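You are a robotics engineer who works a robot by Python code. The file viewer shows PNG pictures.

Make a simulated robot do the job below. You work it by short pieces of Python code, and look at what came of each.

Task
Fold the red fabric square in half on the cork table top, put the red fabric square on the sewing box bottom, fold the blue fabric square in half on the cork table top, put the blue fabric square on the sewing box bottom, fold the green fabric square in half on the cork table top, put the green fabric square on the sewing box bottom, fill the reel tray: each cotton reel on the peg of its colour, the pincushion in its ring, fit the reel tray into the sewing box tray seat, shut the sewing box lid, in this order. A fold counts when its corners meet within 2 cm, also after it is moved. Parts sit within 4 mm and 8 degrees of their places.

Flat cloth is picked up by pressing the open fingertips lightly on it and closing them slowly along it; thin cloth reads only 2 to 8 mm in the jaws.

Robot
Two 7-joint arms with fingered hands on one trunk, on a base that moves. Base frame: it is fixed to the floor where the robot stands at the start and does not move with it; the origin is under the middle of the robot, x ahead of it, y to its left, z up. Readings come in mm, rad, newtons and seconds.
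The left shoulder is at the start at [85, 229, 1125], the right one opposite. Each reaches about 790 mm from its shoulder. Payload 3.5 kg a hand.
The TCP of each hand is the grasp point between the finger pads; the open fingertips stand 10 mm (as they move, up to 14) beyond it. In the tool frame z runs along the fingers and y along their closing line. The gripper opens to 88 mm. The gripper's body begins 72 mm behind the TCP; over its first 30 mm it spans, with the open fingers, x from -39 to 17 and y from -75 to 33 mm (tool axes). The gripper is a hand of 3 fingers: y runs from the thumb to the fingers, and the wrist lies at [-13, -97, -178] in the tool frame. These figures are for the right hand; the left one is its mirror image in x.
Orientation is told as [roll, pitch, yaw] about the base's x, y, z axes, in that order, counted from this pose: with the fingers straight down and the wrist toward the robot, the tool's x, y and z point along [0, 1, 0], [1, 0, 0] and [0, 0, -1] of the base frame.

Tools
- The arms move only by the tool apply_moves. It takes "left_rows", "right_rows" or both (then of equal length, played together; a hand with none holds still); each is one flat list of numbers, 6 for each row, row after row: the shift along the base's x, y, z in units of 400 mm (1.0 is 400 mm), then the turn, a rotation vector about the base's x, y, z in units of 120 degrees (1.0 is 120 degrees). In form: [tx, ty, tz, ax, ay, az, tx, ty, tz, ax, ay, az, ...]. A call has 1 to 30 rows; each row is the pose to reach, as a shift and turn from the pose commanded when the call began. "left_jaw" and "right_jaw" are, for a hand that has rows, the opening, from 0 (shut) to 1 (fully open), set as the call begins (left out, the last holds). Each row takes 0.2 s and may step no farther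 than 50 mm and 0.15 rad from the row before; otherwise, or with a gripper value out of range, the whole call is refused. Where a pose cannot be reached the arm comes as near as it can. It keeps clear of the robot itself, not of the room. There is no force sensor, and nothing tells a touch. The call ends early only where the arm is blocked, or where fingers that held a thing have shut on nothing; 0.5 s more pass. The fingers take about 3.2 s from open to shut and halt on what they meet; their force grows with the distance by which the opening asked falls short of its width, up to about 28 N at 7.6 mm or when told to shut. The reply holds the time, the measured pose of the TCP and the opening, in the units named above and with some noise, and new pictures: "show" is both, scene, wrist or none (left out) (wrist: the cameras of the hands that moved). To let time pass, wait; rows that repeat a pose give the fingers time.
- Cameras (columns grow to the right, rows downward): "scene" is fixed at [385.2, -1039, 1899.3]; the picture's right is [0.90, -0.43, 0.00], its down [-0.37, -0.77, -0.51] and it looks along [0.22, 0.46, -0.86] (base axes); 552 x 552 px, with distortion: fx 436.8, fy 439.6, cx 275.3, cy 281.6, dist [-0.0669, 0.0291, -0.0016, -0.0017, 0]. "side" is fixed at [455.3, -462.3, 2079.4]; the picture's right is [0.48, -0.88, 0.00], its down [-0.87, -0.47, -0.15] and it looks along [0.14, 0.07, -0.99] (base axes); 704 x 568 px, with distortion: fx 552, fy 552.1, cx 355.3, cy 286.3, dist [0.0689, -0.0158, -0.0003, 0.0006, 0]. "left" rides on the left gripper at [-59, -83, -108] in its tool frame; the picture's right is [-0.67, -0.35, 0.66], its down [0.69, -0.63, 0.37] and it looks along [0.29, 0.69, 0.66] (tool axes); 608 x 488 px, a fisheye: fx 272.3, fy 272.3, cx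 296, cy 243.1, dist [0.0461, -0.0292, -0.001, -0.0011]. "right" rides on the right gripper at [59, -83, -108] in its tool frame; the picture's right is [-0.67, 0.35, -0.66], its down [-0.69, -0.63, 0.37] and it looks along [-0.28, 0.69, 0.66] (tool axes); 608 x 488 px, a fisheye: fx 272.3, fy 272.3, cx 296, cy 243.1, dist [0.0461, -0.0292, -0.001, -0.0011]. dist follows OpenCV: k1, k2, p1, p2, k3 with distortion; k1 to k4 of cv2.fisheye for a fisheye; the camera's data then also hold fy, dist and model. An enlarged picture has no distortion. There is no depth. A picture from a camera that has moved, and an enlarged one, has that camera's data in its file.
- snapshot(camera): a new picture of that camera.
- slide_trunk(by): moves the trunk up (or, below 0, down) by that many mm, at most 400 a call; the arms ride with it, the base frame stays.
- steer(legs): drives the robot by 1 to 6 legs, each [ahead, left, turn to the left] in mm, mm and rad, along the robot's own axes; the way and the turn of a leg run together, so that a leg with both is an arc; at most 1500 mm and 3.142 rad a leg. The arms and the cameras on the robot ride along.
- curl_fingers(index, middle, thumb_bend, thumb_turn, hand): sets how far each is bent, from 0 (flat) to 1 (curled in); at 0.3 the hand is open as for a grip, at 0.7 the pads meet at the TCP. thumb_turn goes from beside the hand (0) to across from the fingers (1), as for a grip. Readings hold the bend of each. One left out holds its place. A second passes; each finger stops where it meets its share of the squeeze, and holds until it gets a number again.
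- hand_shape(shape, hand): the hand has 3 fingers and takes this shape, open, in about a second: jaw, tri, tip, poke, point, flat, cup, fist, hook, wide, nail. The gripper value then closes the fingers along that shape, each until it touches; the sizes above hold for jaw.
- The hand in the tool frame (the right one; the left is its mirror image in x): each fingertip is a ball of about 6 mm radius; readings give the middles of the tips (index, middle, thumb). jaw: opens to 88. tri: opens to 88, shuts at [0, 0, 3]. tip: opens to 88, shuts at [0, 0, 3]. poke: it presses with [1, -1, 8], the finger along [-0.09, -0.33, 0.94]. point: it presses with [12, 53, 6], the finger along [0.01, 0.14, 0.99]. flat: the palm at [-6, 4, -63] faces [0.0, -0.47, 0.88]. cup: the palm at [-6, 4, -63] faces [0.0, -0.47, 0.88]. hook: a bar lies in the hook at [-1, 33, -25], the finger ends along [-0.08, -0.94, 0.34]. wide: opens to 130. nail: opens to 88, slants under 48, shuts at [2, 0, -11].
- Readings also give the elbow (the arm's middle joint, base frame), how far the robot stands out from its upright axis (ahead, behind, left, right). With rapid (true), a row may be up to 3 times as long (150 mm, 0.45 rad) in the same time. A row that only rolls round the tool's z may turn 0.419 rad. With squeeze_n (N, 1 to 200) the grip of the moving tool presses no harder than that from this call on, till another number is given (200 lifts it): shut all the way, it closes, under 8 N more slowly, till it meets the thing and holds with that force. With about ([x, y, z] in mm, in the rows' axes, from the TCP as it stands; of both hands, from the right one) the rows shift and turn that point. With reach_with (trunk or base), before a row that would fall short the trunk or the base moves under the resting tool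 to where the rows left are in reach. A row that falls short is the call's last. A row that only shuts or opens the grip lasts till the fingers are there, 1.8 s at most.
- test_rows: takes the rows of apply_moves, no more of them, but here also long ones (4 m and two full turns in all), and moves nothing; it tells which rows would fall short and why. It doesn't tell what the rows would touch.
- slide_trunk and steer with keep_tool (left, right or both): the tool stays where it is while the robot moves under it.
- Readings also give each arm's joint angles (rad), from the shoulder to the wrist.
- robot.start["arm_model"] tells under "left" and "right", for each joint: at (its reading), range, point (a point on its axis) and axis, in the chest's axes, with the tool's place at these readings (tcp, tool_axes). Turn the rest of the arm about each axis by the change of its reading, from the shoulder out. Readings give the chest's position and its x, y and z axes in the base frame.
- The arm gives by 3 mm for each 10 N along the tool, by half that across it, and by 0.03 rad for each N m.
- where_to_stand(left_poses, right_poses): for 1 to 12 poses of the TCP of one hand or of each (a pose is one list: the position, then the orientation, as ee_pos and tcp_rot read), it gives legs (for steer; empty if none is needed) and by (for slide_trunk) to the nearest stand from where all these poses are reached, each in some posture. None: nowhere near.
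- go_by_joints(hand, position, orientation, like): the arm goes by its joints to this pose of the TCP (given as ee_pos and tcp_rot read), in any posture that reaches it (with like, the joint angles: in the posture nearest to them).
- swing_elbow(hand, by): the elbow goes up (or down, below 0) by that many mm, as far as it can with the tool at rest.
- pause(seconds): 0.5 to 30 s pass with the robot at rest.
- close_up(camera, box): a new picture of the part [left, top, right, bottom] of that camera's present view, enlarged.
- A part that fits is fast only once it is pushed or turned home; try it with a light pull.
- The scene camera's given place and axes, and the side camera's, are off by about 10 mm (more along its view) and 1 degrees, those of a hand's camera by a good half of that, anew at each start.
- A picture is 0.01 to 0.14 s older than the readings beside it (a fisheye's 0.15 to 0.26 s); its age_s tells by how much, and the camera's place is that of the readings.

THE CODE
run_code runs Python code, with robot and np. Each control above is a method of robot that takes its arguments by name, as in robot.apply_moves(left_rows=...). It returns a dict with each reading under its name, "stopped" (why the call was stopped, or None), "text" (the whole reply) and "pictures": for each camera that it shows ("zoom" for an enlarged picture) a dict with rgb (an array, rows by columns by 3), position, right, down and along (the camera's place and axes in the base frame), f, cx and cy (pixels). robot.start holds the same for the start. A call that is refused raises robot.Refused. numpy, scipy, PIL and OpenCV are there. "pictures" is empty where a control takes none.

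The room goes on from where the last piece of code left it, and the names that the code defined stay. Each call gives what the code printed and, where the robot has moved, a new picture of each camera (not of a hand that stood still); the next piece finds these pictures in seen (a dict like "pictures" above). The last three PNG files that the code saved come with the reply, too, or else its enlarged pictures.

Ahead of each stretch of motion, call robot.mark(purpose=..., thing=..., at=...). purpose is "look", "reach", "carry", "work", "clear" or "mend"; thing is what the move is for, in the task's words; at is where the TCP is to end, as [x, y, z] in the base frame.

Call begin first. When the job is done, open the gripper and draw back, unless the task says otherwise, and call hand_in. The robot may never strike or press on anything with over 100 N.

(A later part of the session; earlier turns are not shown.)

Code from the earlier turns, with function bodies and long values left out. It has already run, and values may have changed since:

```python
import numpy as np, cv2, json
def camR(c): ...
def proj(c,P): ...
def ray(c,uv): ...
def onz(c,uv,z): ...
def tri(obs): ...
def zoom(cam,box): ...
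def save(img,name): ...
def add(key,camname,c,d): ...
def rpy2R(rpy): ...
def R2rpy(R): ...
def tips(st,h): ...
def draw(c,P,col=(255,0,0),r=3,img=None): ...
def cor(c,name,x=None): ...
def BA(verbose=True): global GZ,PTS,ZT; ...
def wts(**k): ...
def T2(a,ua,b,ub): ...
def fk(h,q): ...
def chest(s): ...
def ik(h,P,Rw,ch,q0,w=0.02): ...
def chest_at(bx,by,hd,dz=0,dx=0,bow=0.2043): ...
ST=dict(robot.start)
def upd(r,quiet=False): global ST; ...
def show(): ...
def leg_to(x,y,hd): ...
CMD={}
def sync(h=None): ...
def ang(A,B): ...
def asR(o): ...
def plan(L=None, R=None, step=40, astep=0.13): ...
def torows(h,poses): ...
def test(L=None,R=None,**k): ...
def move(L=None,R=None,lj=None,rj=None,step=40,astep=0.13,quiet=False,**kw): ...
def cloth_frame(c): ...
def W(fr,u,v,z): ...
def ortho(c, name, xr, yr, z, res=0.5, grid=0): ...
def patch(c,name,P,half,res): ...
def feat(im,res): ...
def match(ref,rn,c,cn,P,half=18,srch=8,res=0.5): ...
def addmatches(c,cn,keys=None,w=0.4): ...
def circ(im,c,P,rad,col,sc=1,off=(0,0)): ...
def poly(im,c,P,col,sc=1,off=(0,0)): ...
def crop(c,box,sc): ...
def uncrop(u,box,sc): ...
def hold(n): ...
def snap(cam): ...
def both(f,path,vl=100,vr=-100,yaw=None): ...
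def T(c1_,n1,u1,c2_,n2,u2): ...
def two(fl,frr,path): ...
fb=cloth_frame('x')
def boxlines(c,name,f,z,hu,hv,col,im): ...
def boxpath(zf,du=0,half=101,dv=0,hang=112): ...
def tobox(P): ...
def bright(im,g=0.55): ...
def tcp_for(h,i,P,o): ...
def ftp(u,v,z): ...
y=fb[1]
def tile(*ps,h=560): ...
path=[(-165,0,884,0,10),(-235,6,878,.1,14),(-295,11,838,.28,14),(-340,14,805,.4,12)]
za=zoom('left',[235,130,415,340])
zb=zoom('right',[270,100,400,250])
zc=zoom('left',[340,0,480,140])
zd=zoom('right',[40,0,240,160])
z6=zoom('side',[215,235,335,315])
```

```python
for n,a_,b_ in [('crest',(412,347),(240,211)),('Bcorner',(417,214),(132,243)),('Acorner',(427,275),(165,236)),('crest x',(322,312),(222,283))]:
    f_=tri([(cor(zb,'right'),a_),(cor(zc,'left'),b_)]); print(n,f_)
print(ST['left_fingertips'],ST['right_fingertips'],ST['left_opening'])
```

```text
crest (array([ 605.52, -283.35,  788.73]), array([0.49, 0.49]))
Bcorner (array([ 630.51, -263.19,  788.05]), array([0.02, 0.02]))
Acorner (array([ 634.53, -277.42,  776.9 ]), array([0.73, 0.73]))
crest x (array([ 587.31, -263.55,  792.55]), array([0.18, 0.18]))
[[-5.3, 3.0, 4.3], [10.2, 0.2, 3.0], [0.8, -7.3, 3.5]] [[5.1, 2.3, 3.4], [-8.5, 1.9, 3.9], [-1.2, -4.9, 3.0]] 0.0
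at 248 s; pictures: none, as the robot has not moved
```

```python
robot.mark(purpose='mend',thing='red fabric square',at=[545.,-283.,825.])
upd(robot.steer(legs=[[-110,0,0]],keep_tool='both'),quiet=True); sync(); show()
th=0.40; U=np.array([np.cos(th),np.sin(th),0]); V=np.array([-np.sin(th),np.cos(th),0])
o=[0,.2,th]
midR=np.array([-2,49.5,2.5])
def rf(P): return np.array(P)-rpy2R(o)@midR
C0=np.array([587.3,-263.5,0])-5*U
test(None,[(rf(C0+[0,0,835]),o,25),(rf(C0+[0,0,795]),o,10),(rf(C0-75*U+[0,0,792]),o,10)])
```

```text
left [485.5, -95.2, 805.0] [-0.002, 0.401, 0.096] open 0.0 q [ 1.78  0.89 -1.79  1.98  1.61 -1.26  1.98] el [388.0, 158.0, 1145.0] tips [[-5.3, 3.0, 4.3], [10.2, 0.2, 3.0], [0.8, -7.3, 3.5]]
right [506.7, -299.3, 805.1] [-0.002, 0.398, 0.099] open 0.0 q [ 1.43  0.91 -1.36  1.94  1.61 -1.59  1.82] el [406.0, -585.0, 1065.0] tips [[6.0, 1.1, 3.1], [-9.1, 1.0, 2.7], [0.0, -5.9, 2.4]]
t 250.8 base [38.3, -214.0, 0.053] chest [72.7, -212.9, 1098.0] [ 0.98  0.05 -0.2 ] [-178.0, 277.0]
15 rows: every row is in reach
right fingertips at the last pose, as now bent (base frame): [[467.0, -306.0, 801.0], [473.0, -320.0, 801.0], [463.0, -315.0, 802.0]]
at 251 s; pictures: scene, right, left, side
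```

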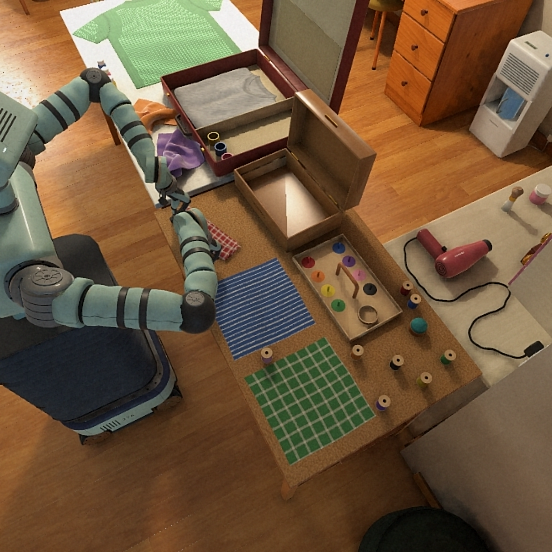

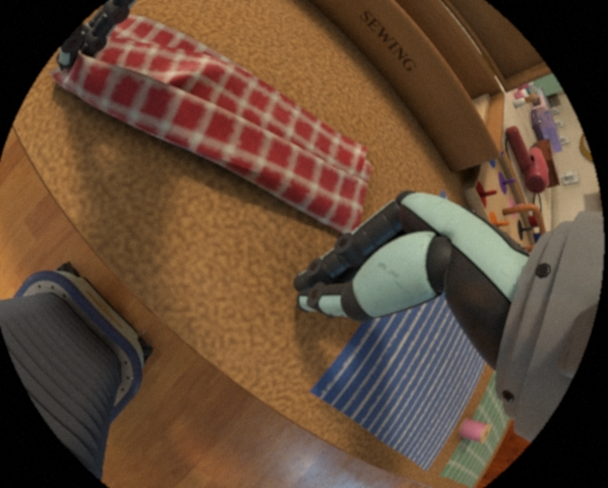

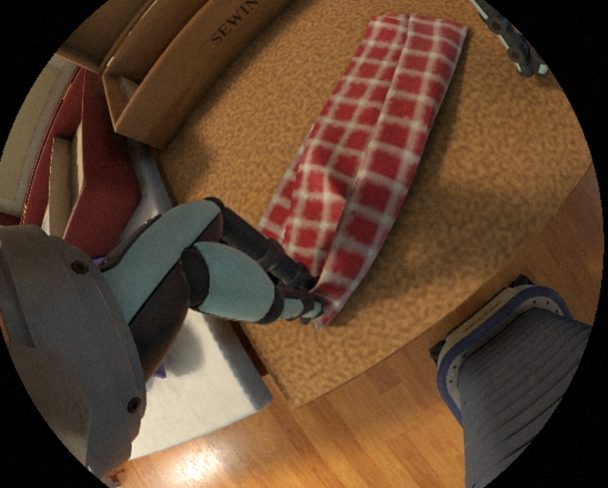

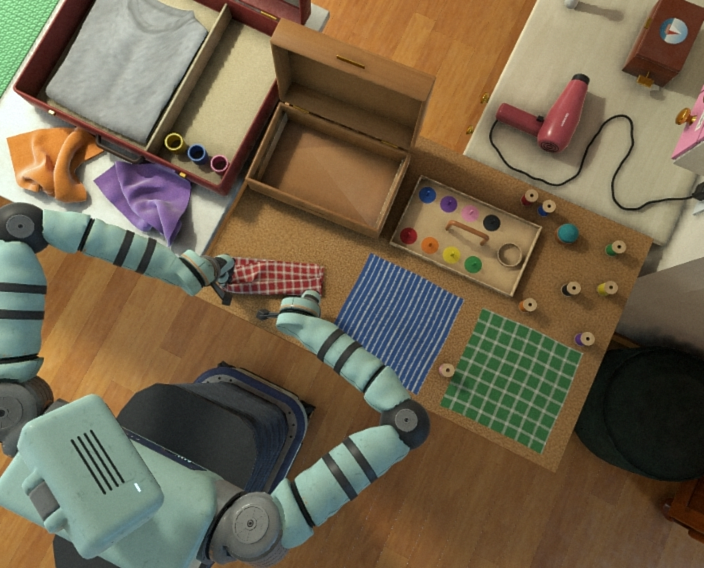

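```python
move(R=[(CMD['right'][0]+[5,3,28],None,8),(rf(C0+[0,0,832]),o,6),(rf(C0+[0,0,812]),o,6)],rj=1.0,quiet=True)
print(tips(ST,'right'))
move(R=[(rf(C0+[0,0,795]),o,6),(rf(C0-30*U+[0,0,798]),o,7),(rf(C0-60*U+[0,0,796]),o,7),(rf(C0-76*U+[0,0,793]),o,6)],quiet=True)
print(tips(ST,'right'))
z6=zoom('side',[215,235,335,325]); save(bright(ortho(z6,'side',(440,700),(-340,-20),785,0.33,20)),'o1.png')
```

```text
right err [-0.39 -0.4  -0.28] ang 0.004
MSG ["right joints allow a turn about the tool's z of: [1.92, -2.269]"]
[[ 576.01 -260.79  812.47]
 [ 585.28 -272.18  811.07]
 [ 492.04 -301.83  832.79]]
right err [-0.39 -0.5  -0.18] ang 0.003
MSG ["right joints allow a turn about the tool's z of: [0.873, -2.443]"]
[[ 506.03 -290.48  793.66]
 [ 515.3  -301.87  792.27]
 [ 422.02 -331.54  813.79]]
at 260 s; pictures: scene, right, side, o1.png
```

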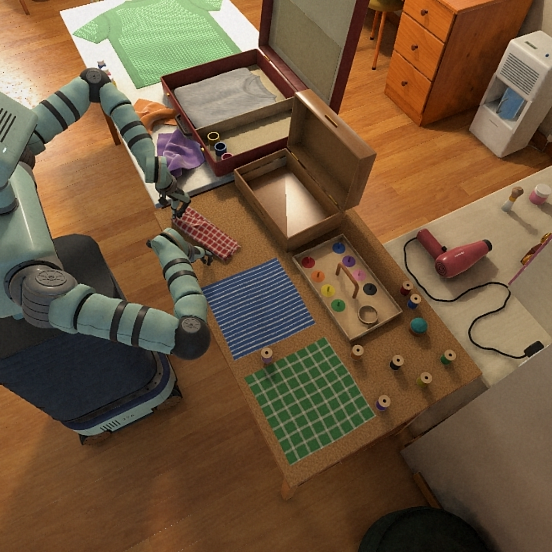

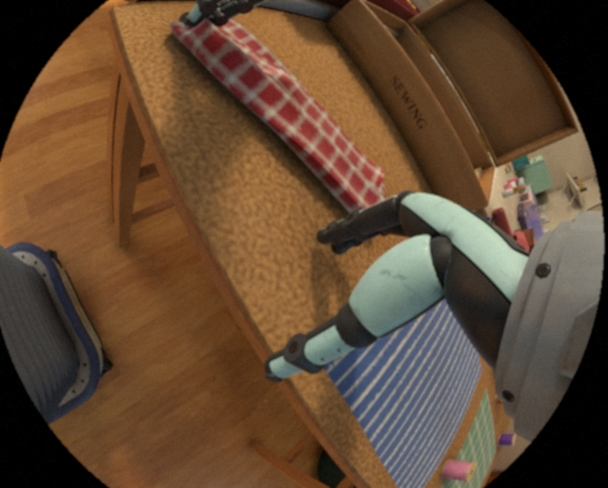

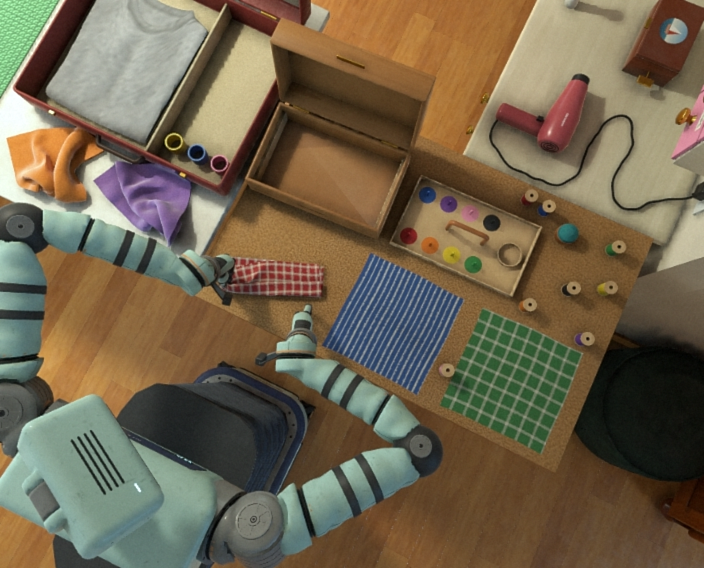

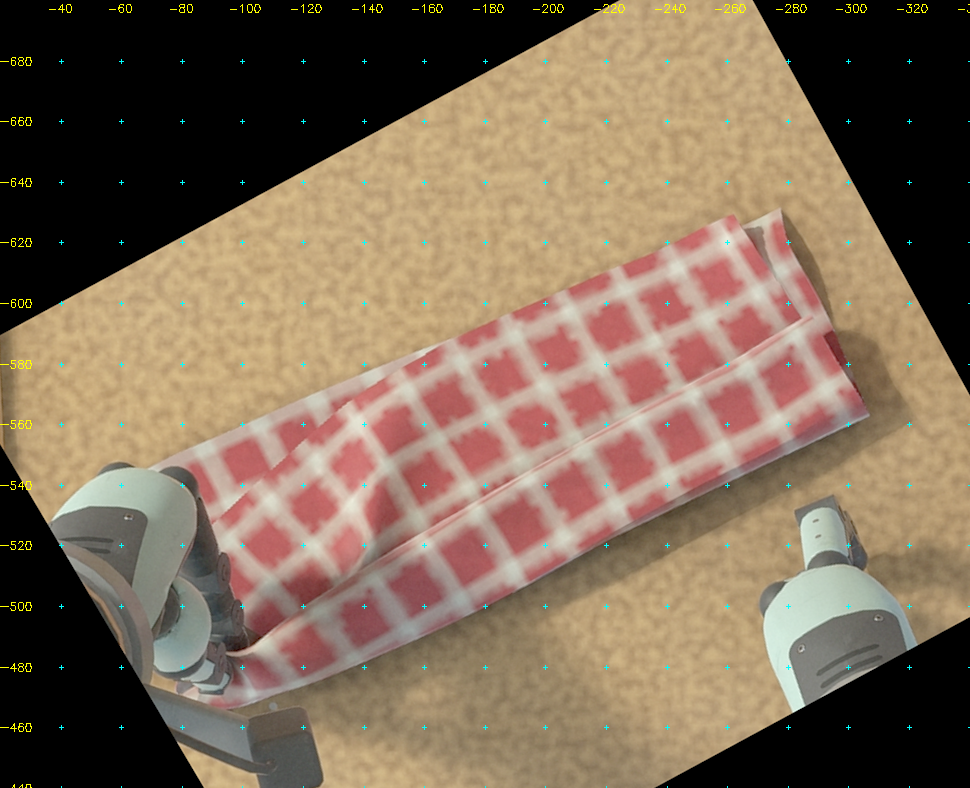

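```python
o=[0,.3,th]; midR=np.array([-2,22,4.])
C0=np.array([582.,-263,0])
def sw(s,z): return rf(C0-s*U+[0,0,z])
robot.mark(purpose='mend',thing='red fabric square',at=list(map(float,sw(70,800))))
move(R=[(CMD['right'][0]+[12,5,38],None,16),(sw(-14,828),o,20)],quiet=True)
upd(robot.curl_fingers(index=.55,middle=.55,thumb_bend=.3,hand='right'),quiet=True)
move(R=[(sw(-14,806),o,6)],quiet=True)
print(ST['right_fingertips'],tips(ST,'right'))
zc=zoom('left',[340,0,480,140]); save(bright(zc['rgb']),'zc.png')
```

```text
right err [-0.05  0.63 -0.42] ang 0.005
MSG ["right joints allow a turn about the tool's z of: [1.745, -1.92]"]
right err [-0.15  0.43  0.18] ang 0.005
MSG ["right joints allow a turn about the tool's z of: [1.745, -1.92]"]
[[5.0, 40.6, 5.3], [-9.7, 23.6, 4.5], [0.0, -49.9, 1.3]] [[ 608.04 -243.83  799.54]
 [ 599.02 -263.62  805.22]
 [ 531.43 -281.76  829.91]]
at 266 s; pictures: scene, right, side, zc.png
```

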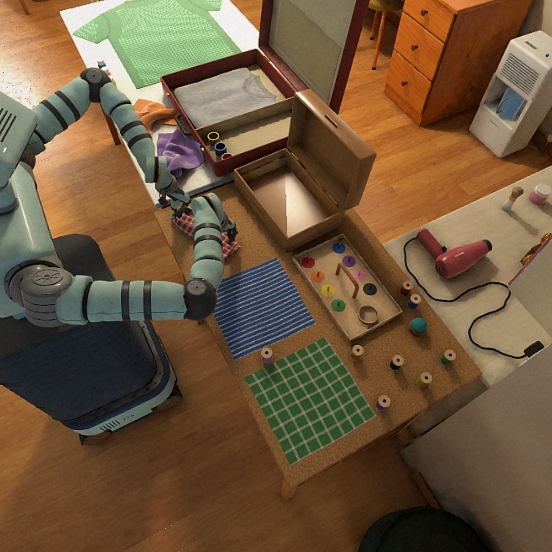

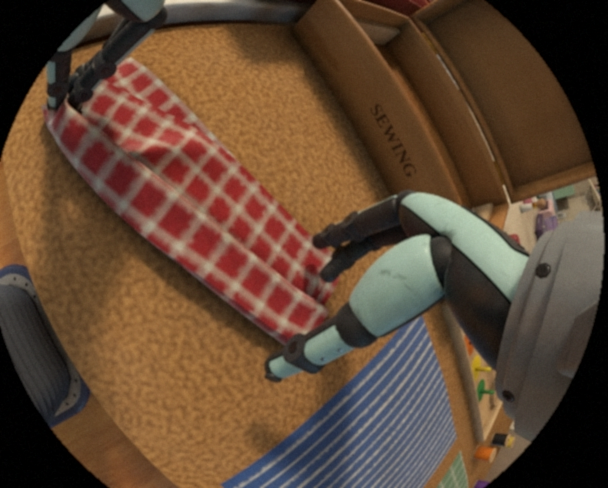

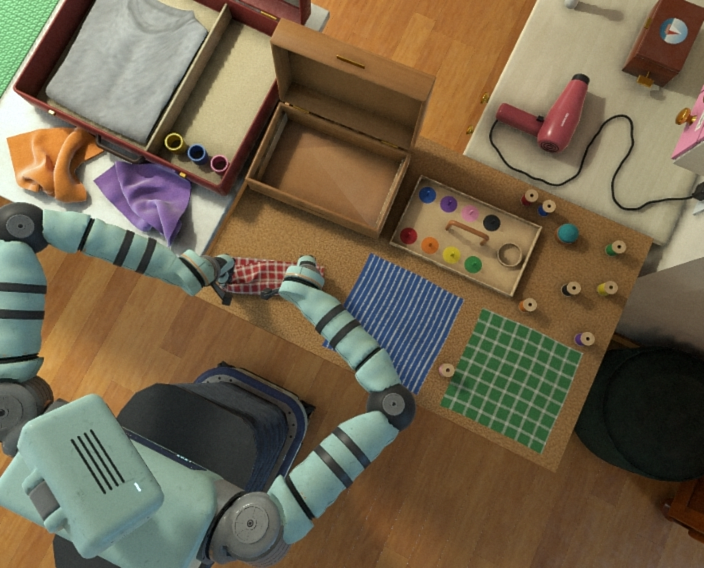

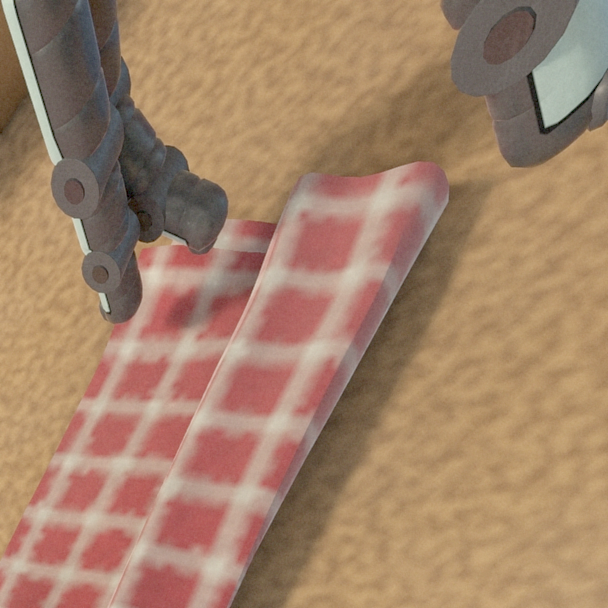

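```python
move(R=[(sw(-10,801),o,5),(sw(12,802),o,7),(sw(30,808),o,7),(sw(50,808),o,7),(sw(72,800),o,7)],quiet=True)
print(ST['right_fingertips'],tips(ST,'right'))
zc=zoom('left',[360,0,520,160]); save(bright(zc['rgb']),'zc.png')
z6=zoom('side',[215,235,335,325]); save(bright(ortho(z6,'side',(440,700),(-340,-20),785,0.33,20)),'o1.png')
```

```text
right err [ 0.16 -0.38 -0.32] ang 0.005
MSG ["right joints allow a turn about the tool's z of: [1.396, -2.094]"]
[[5.0, 40.6, 5.3], [-9.7, 23.6, 4.5], [0.0, -49.9, 1.3]] [[ 529.14 -278.13  793.04]
 [ 520.12 -297.92  798.72]
 [ 452.53 -316.06  823.41]]
at 269 s; pictures: scene, right, side, zc.png, o1.png
```

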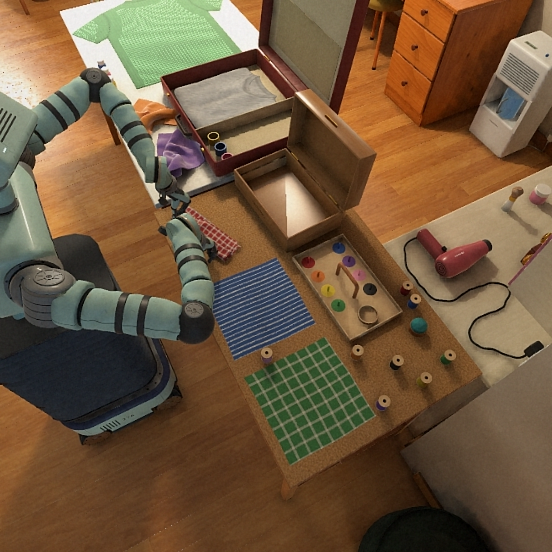

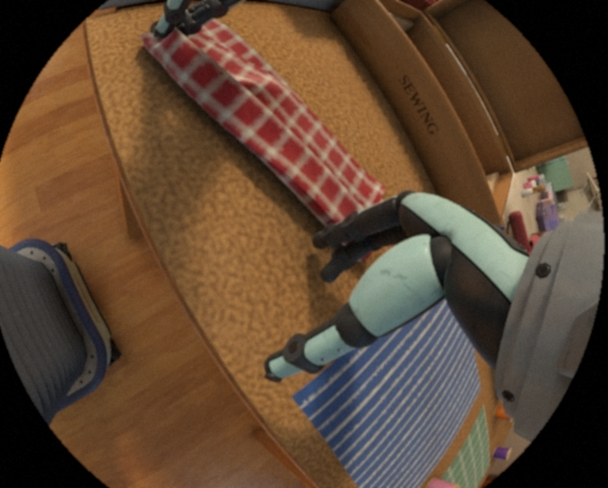

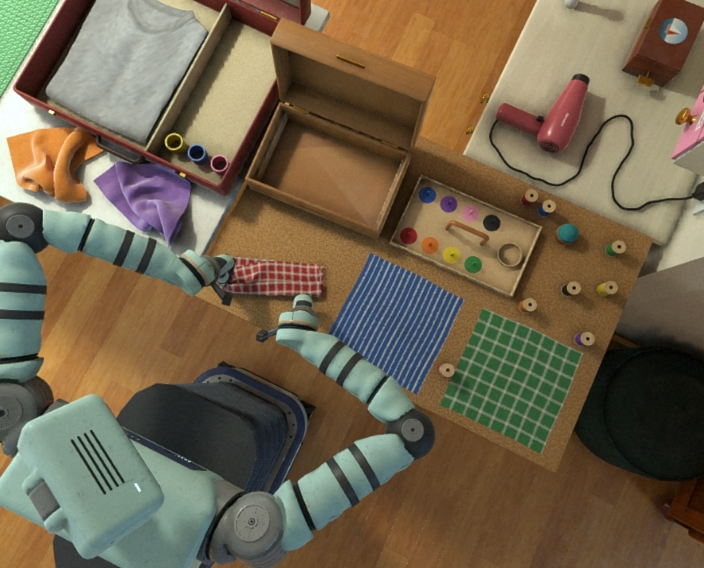

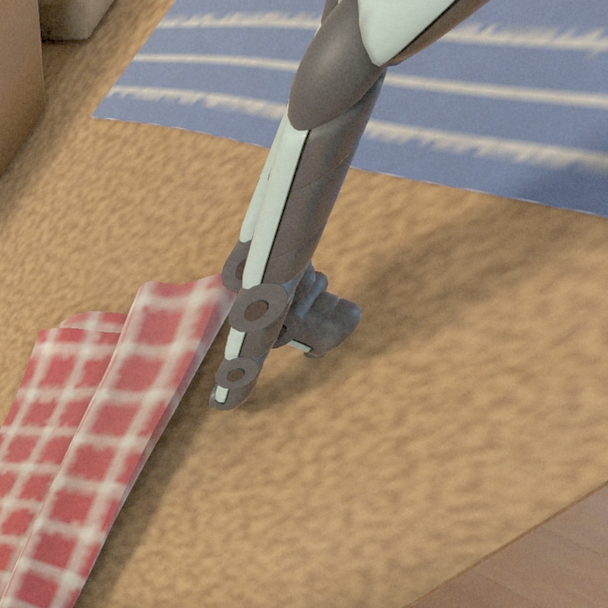

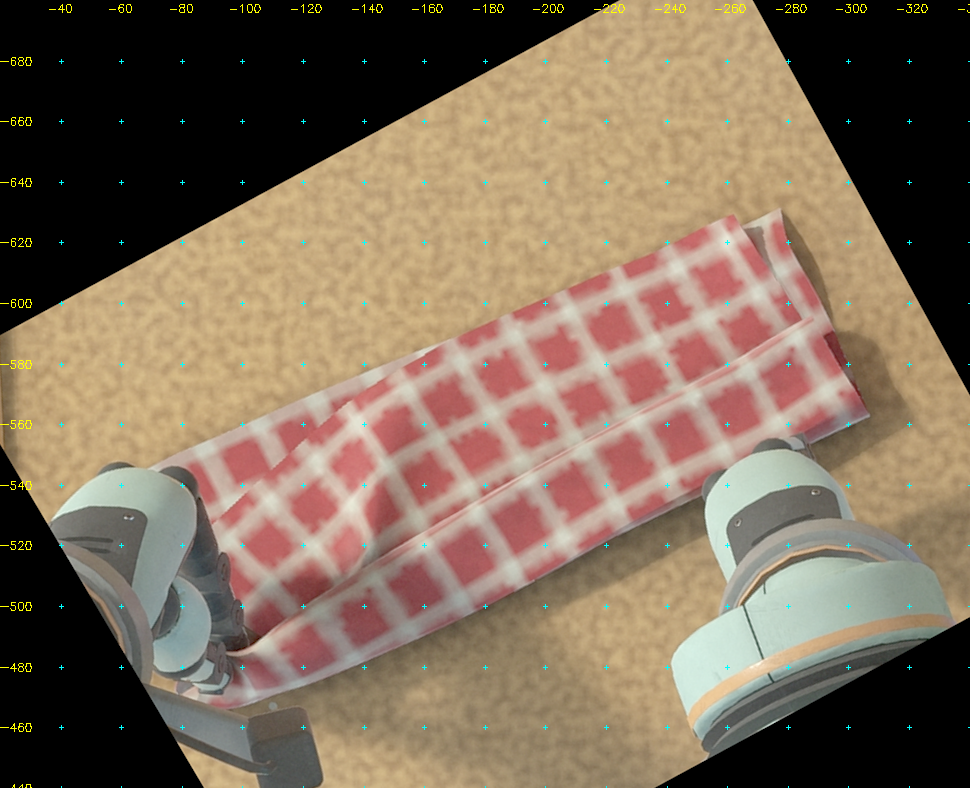

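```python
cs_=cor(z6,'side')
def sidepx(P): return proj(cs_,np.array([P],float))[0]
def o2w(px,py,xr=(440,700),yr=(-340,-20),res=.33,z=785): return np.array([xr[1]-py*res,yr[1]-px*res,z])
for n,a_,b_ in [('crest',(812,318),(143,286)),('bend',(870,415),(228,273)),('Bc',(733,214),(40,330))]:
    print(n,tri([(cs_,sidepx(o2w(*a_))),(cor(zc,'left'),b_)]))
zs=zoom('scene',[195,215,255,275]); save(bright(zs['rgb']),'zs.png')
```

```text
crest (array([ 593.74, -289.5 ,  795.34]), array([0.2, 0.2]))
bend (array([ 565.18, -306.42,  793.94]), array([3.37, 3.37]))
Bc (array([ 628.86, -262.47,  788.77]), array([0.01, 0.01]))
at 269 s; pictures: zs.png
```

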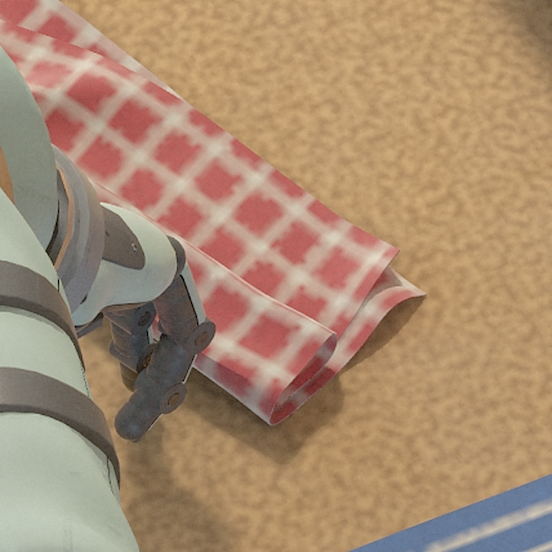

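```python
o=[0,.25,th]; midR=np.array([-2,28.5,4.])
C0=np.array([583.,-265,0])
move(R=[(CMD['right'][0]+[4,2,26],None,13),(sw(-15,822),o,20),(sw(-15,800),o,8),(sw(-15,791.2),o,3)],rj=.5,quiet=True)
print(ST['right_fingertips'],tips(ST,'right'))
zs=zoom('scene',[195,215,255,275]); zc=zoom('left',[340,0,480,140]); save(tile(zs,zc,h=608),'t1.png')
```

```text
right err [ 0.19  0.48 -0.03] ang 0.004
MSG ["right joints allow a turn about the tool's z of: [1.92, -2.094]"]
[[5.4, 27.9, 3.5], [-10.4, 28.4, 3.1], [0.6, -28.4, 1.4]] [[ 593.69 -252.06  791.76]
 [ 600.39 -266.37  792.08]
 [ 545.81 -277.5   807.8 ]]
at 272 s; pictures: scene, right, side, t1.png
```

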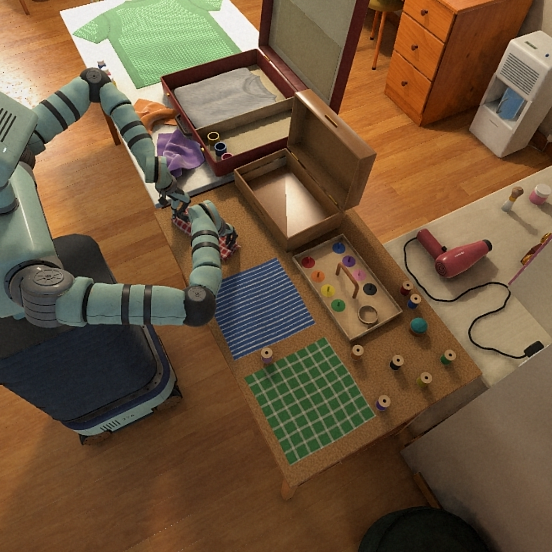

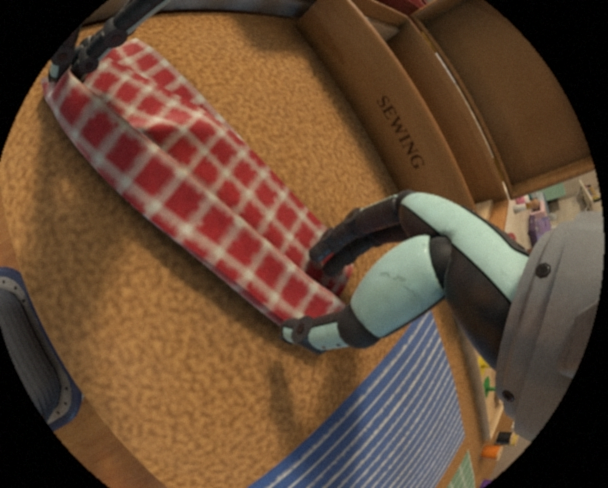

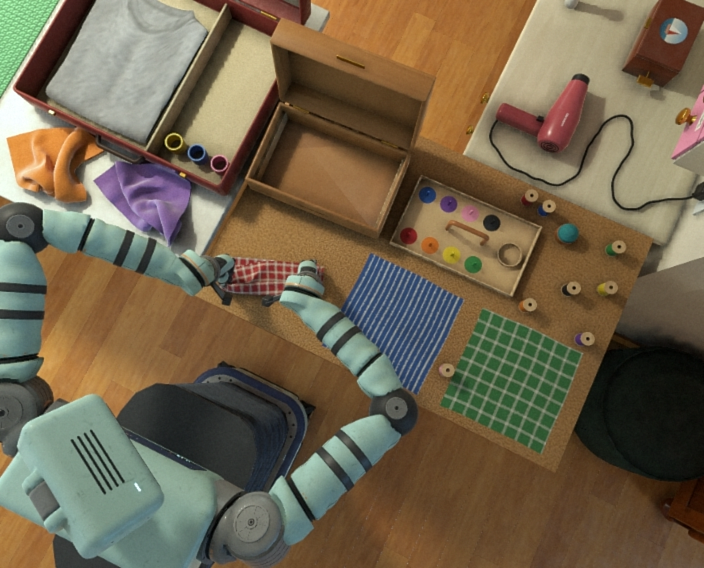

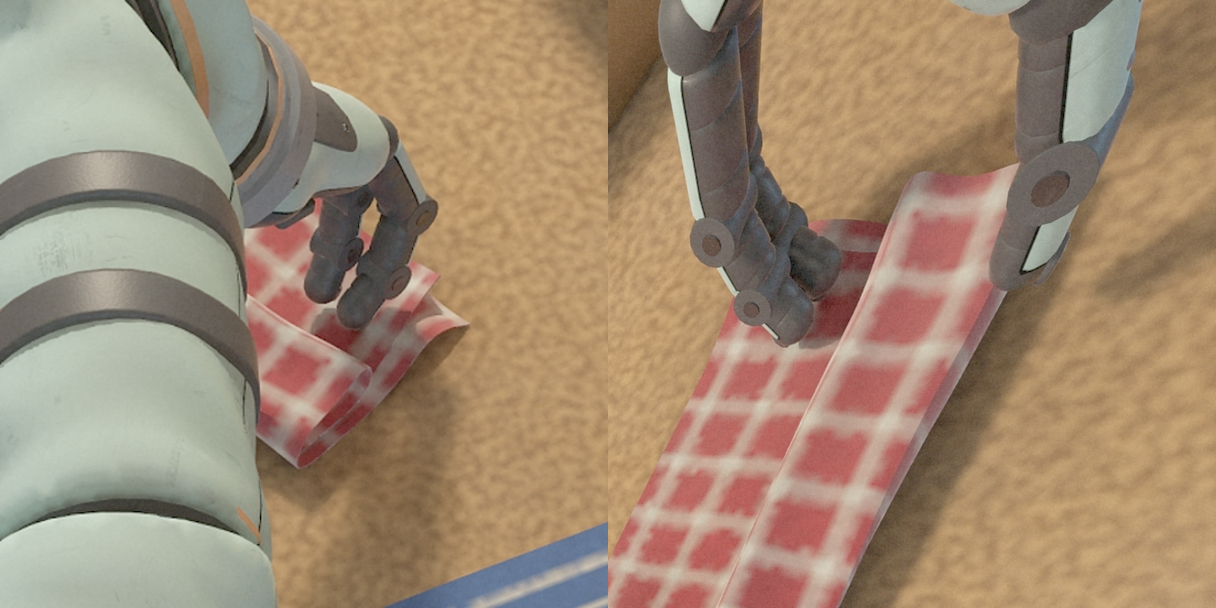

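```python
move(R=[(sw(-8,789.8),o,4),(sw(14,789.8),o,5),(sw(24,795),o,5)],quiet=True)
print(tips(ST,'right'))
zs=zoom('scene',[195,215,255,275]); zc=zoom('left',[350,0,490,140]); save(tile(zs,zc,h=608),'t1.png')
```

```text
right err [-0.09  0.37  0.07] ang 0.004
MSG ["right joints allow a turn about the tool's z of: [1.92, -2.269]"]
[[ 557.5  -267.35  795.69]
 [ 564.2  -281.67  796.01]
 [ 509.6  -292.8   811.67]]
at 275 s; pictures: scene, right, side, t1.png
```

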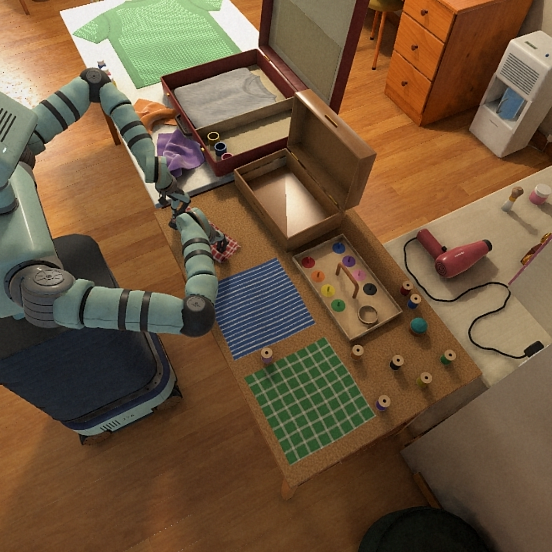

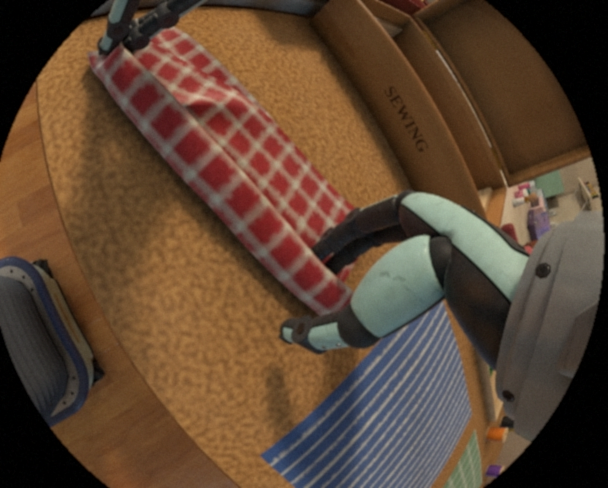

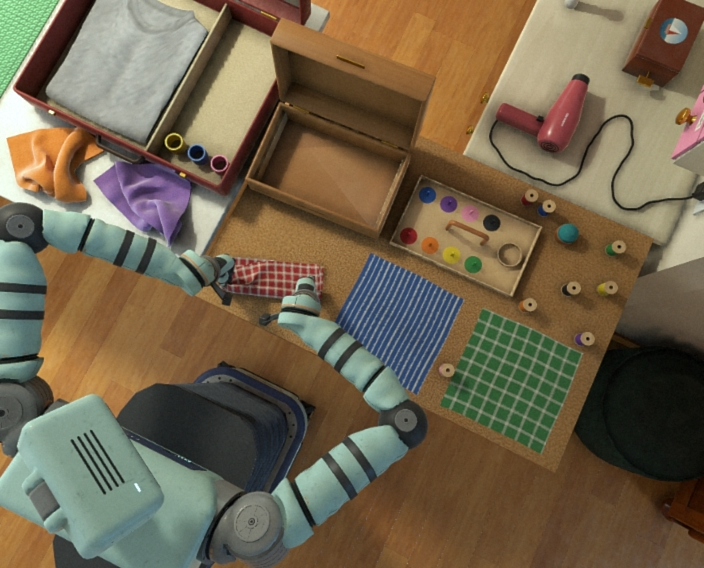

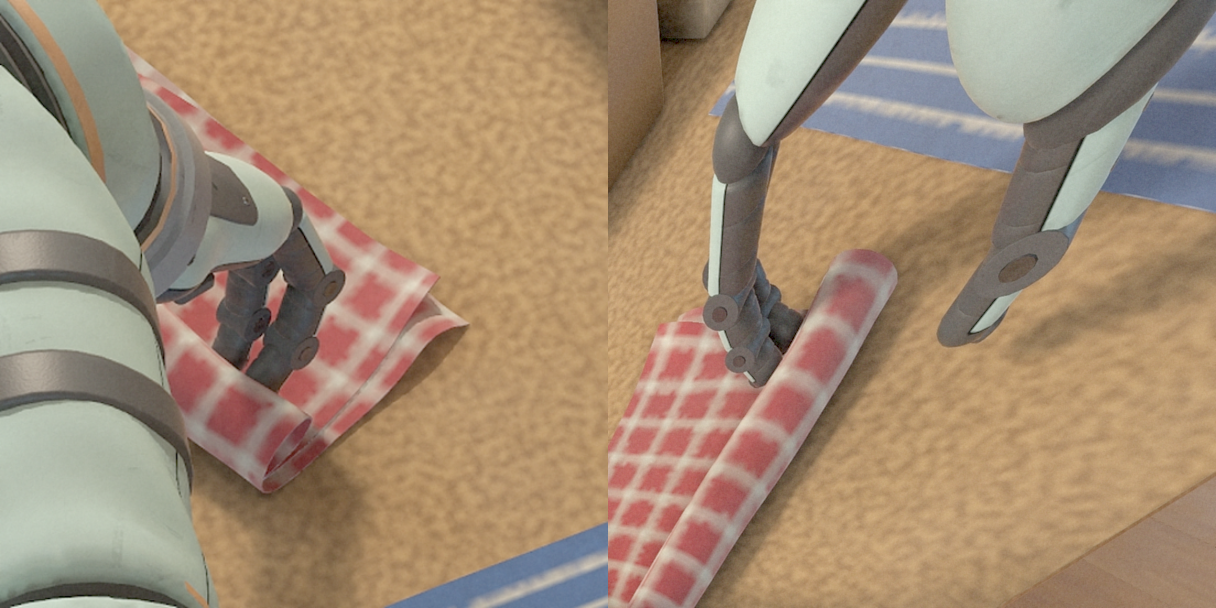

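```python
move(R=[(sw(40,793),o,5),(sw(66,792),o,5)],quiet=True)
print(tips(ST,'right'))
zs=zoom('scene',[185,220,245,280]); zc=zoom('left',[380,0,520,140]); save(tile(zs,zc,h=608),'t1.png')
z6=zoom('side',[215,235,335,325]); save(bright(ortho(z6,'side',(440,700),(-340,-20),785,0.33,20)),'o1.png')
```

```text
right err [-0.11 -0.27 -0.03] ang 0.004
MSG ["right joints allow a turn about the tool's z of: [1.396, -2.269]"]
[[ 518.8  -284.35  792.59]
 [ 525.5  -298.67  792.91]
 [ 470.9  -309.8   808.57]]
at 277 s; pictures: scene, right, side, t1.png, o1.png
```

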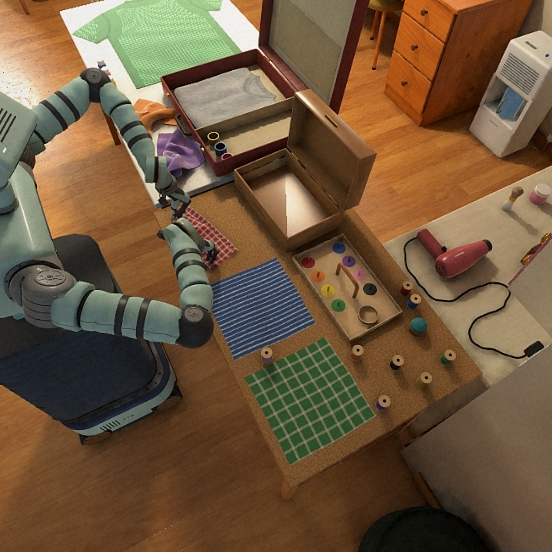

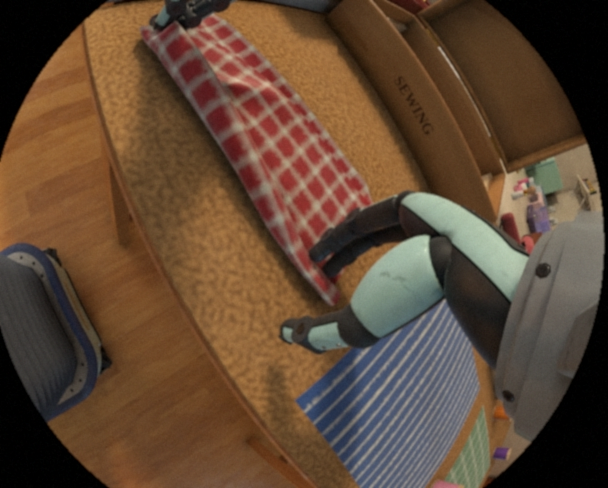

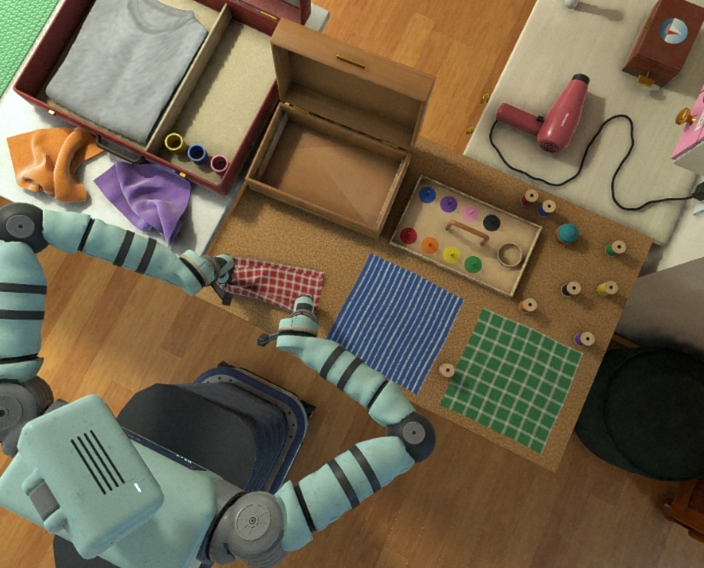

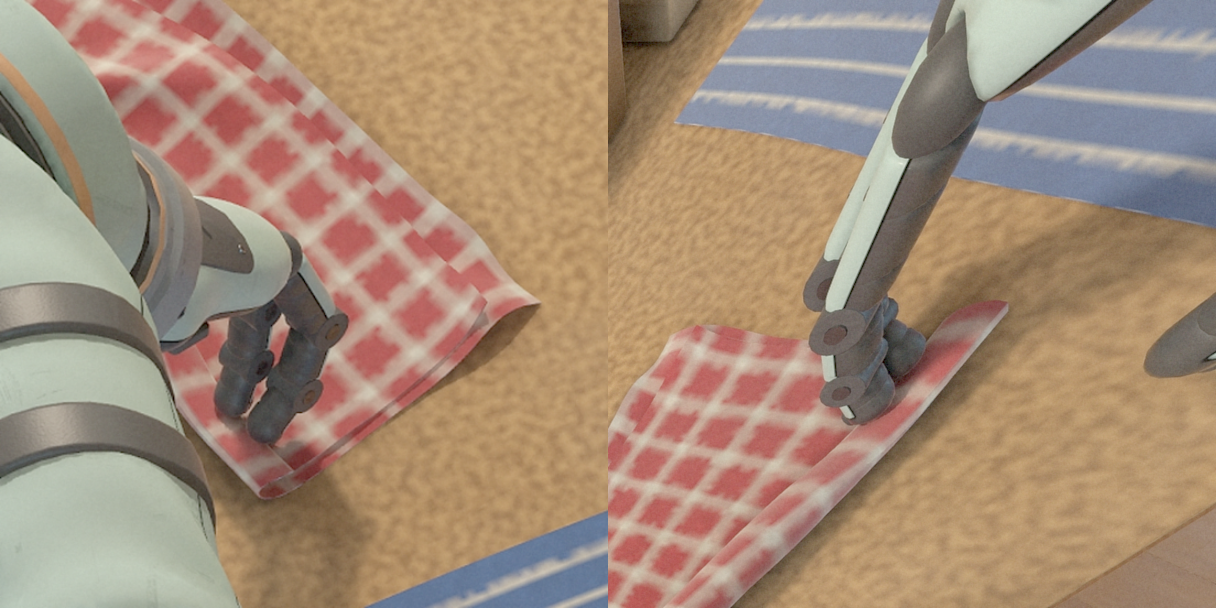

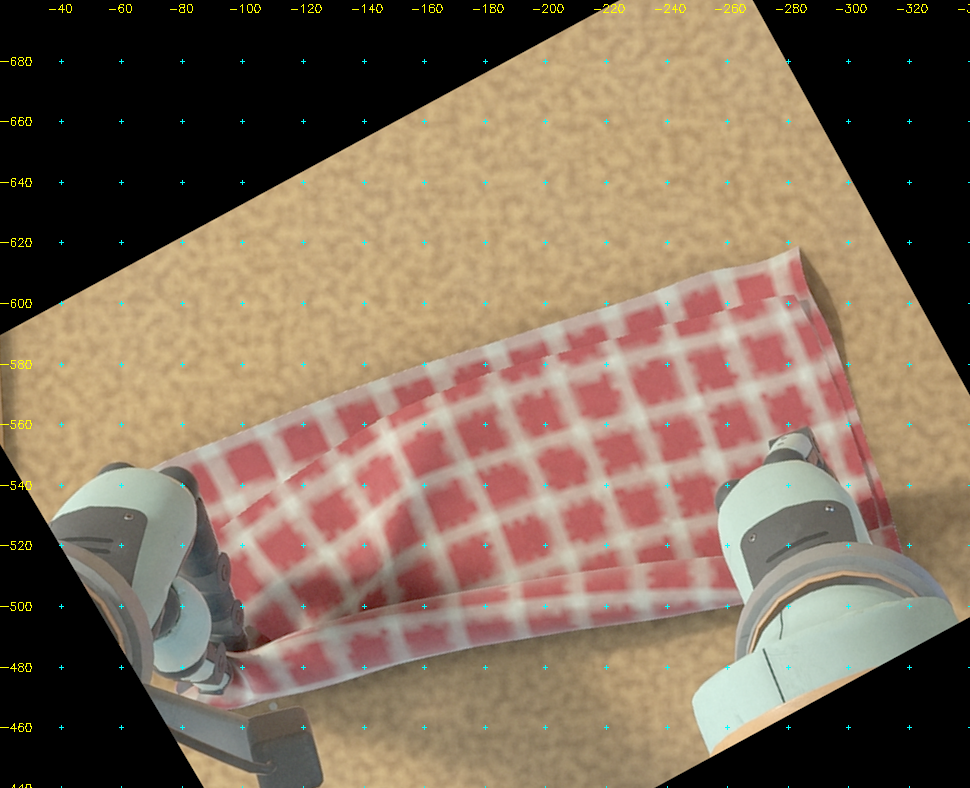

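```python
th2=0.3; U=np.array([np.cos(th2),np.sin(th2),0]); V=np.array([-np.sin(th2),np.cos(th2),0])
robot.mark(purpose='mend',thing='red fabric square',at=[500.,-95.,860.])
pl=CMD['left'][0]; pr=CMD['right'][0]
move(L=[(pl,None),(pl,None),(pl,None),(pl+[0,0,6],None,3),(pl+[2,0,30],None,8),(np.array([480,-85,865.]),[0,.12,th2],10)],
     R=[(pr+[2,1,4],None),(pr+[4,2,10],None),(pr+[6,2,18],None),(pr+[8,3,28],None),(pr+[16,5,50],None),(np.array([535,-280,865.]),[0,.12,th2],10)],lj=.78,rj=.78,quiet=True)
za=zoom('left',[250,200,450,420]); zb=zoom('right',[170,190,370,410]); save(tile(za,zb,h=608),'t1.png')
z6=zoom('side',[205,235,335,330]); save(bright(ortho(z6,'side',(420,680),(-340,-20),785,0.33,20)),'o1.png')
zd=zoom('right',[0,40,160,200]); zc=zoom('left',[430,40,590,200]); save(tile(zd,zc,h=608),'t2.png')
```

```text
left err [ 0.1 -0.1  0.4] ang 0.005
right err [0.5 0.  0.6] ang 0.006
MSG ["left joints allow a turn about the tool's z of: [1.047, -1.396]", "right joints allow a turn about the tool's z of: [1.745, -2.269]"]
at 280 s; pictures: scene, right, left, side, t1.png, o1.png, t2.png
```

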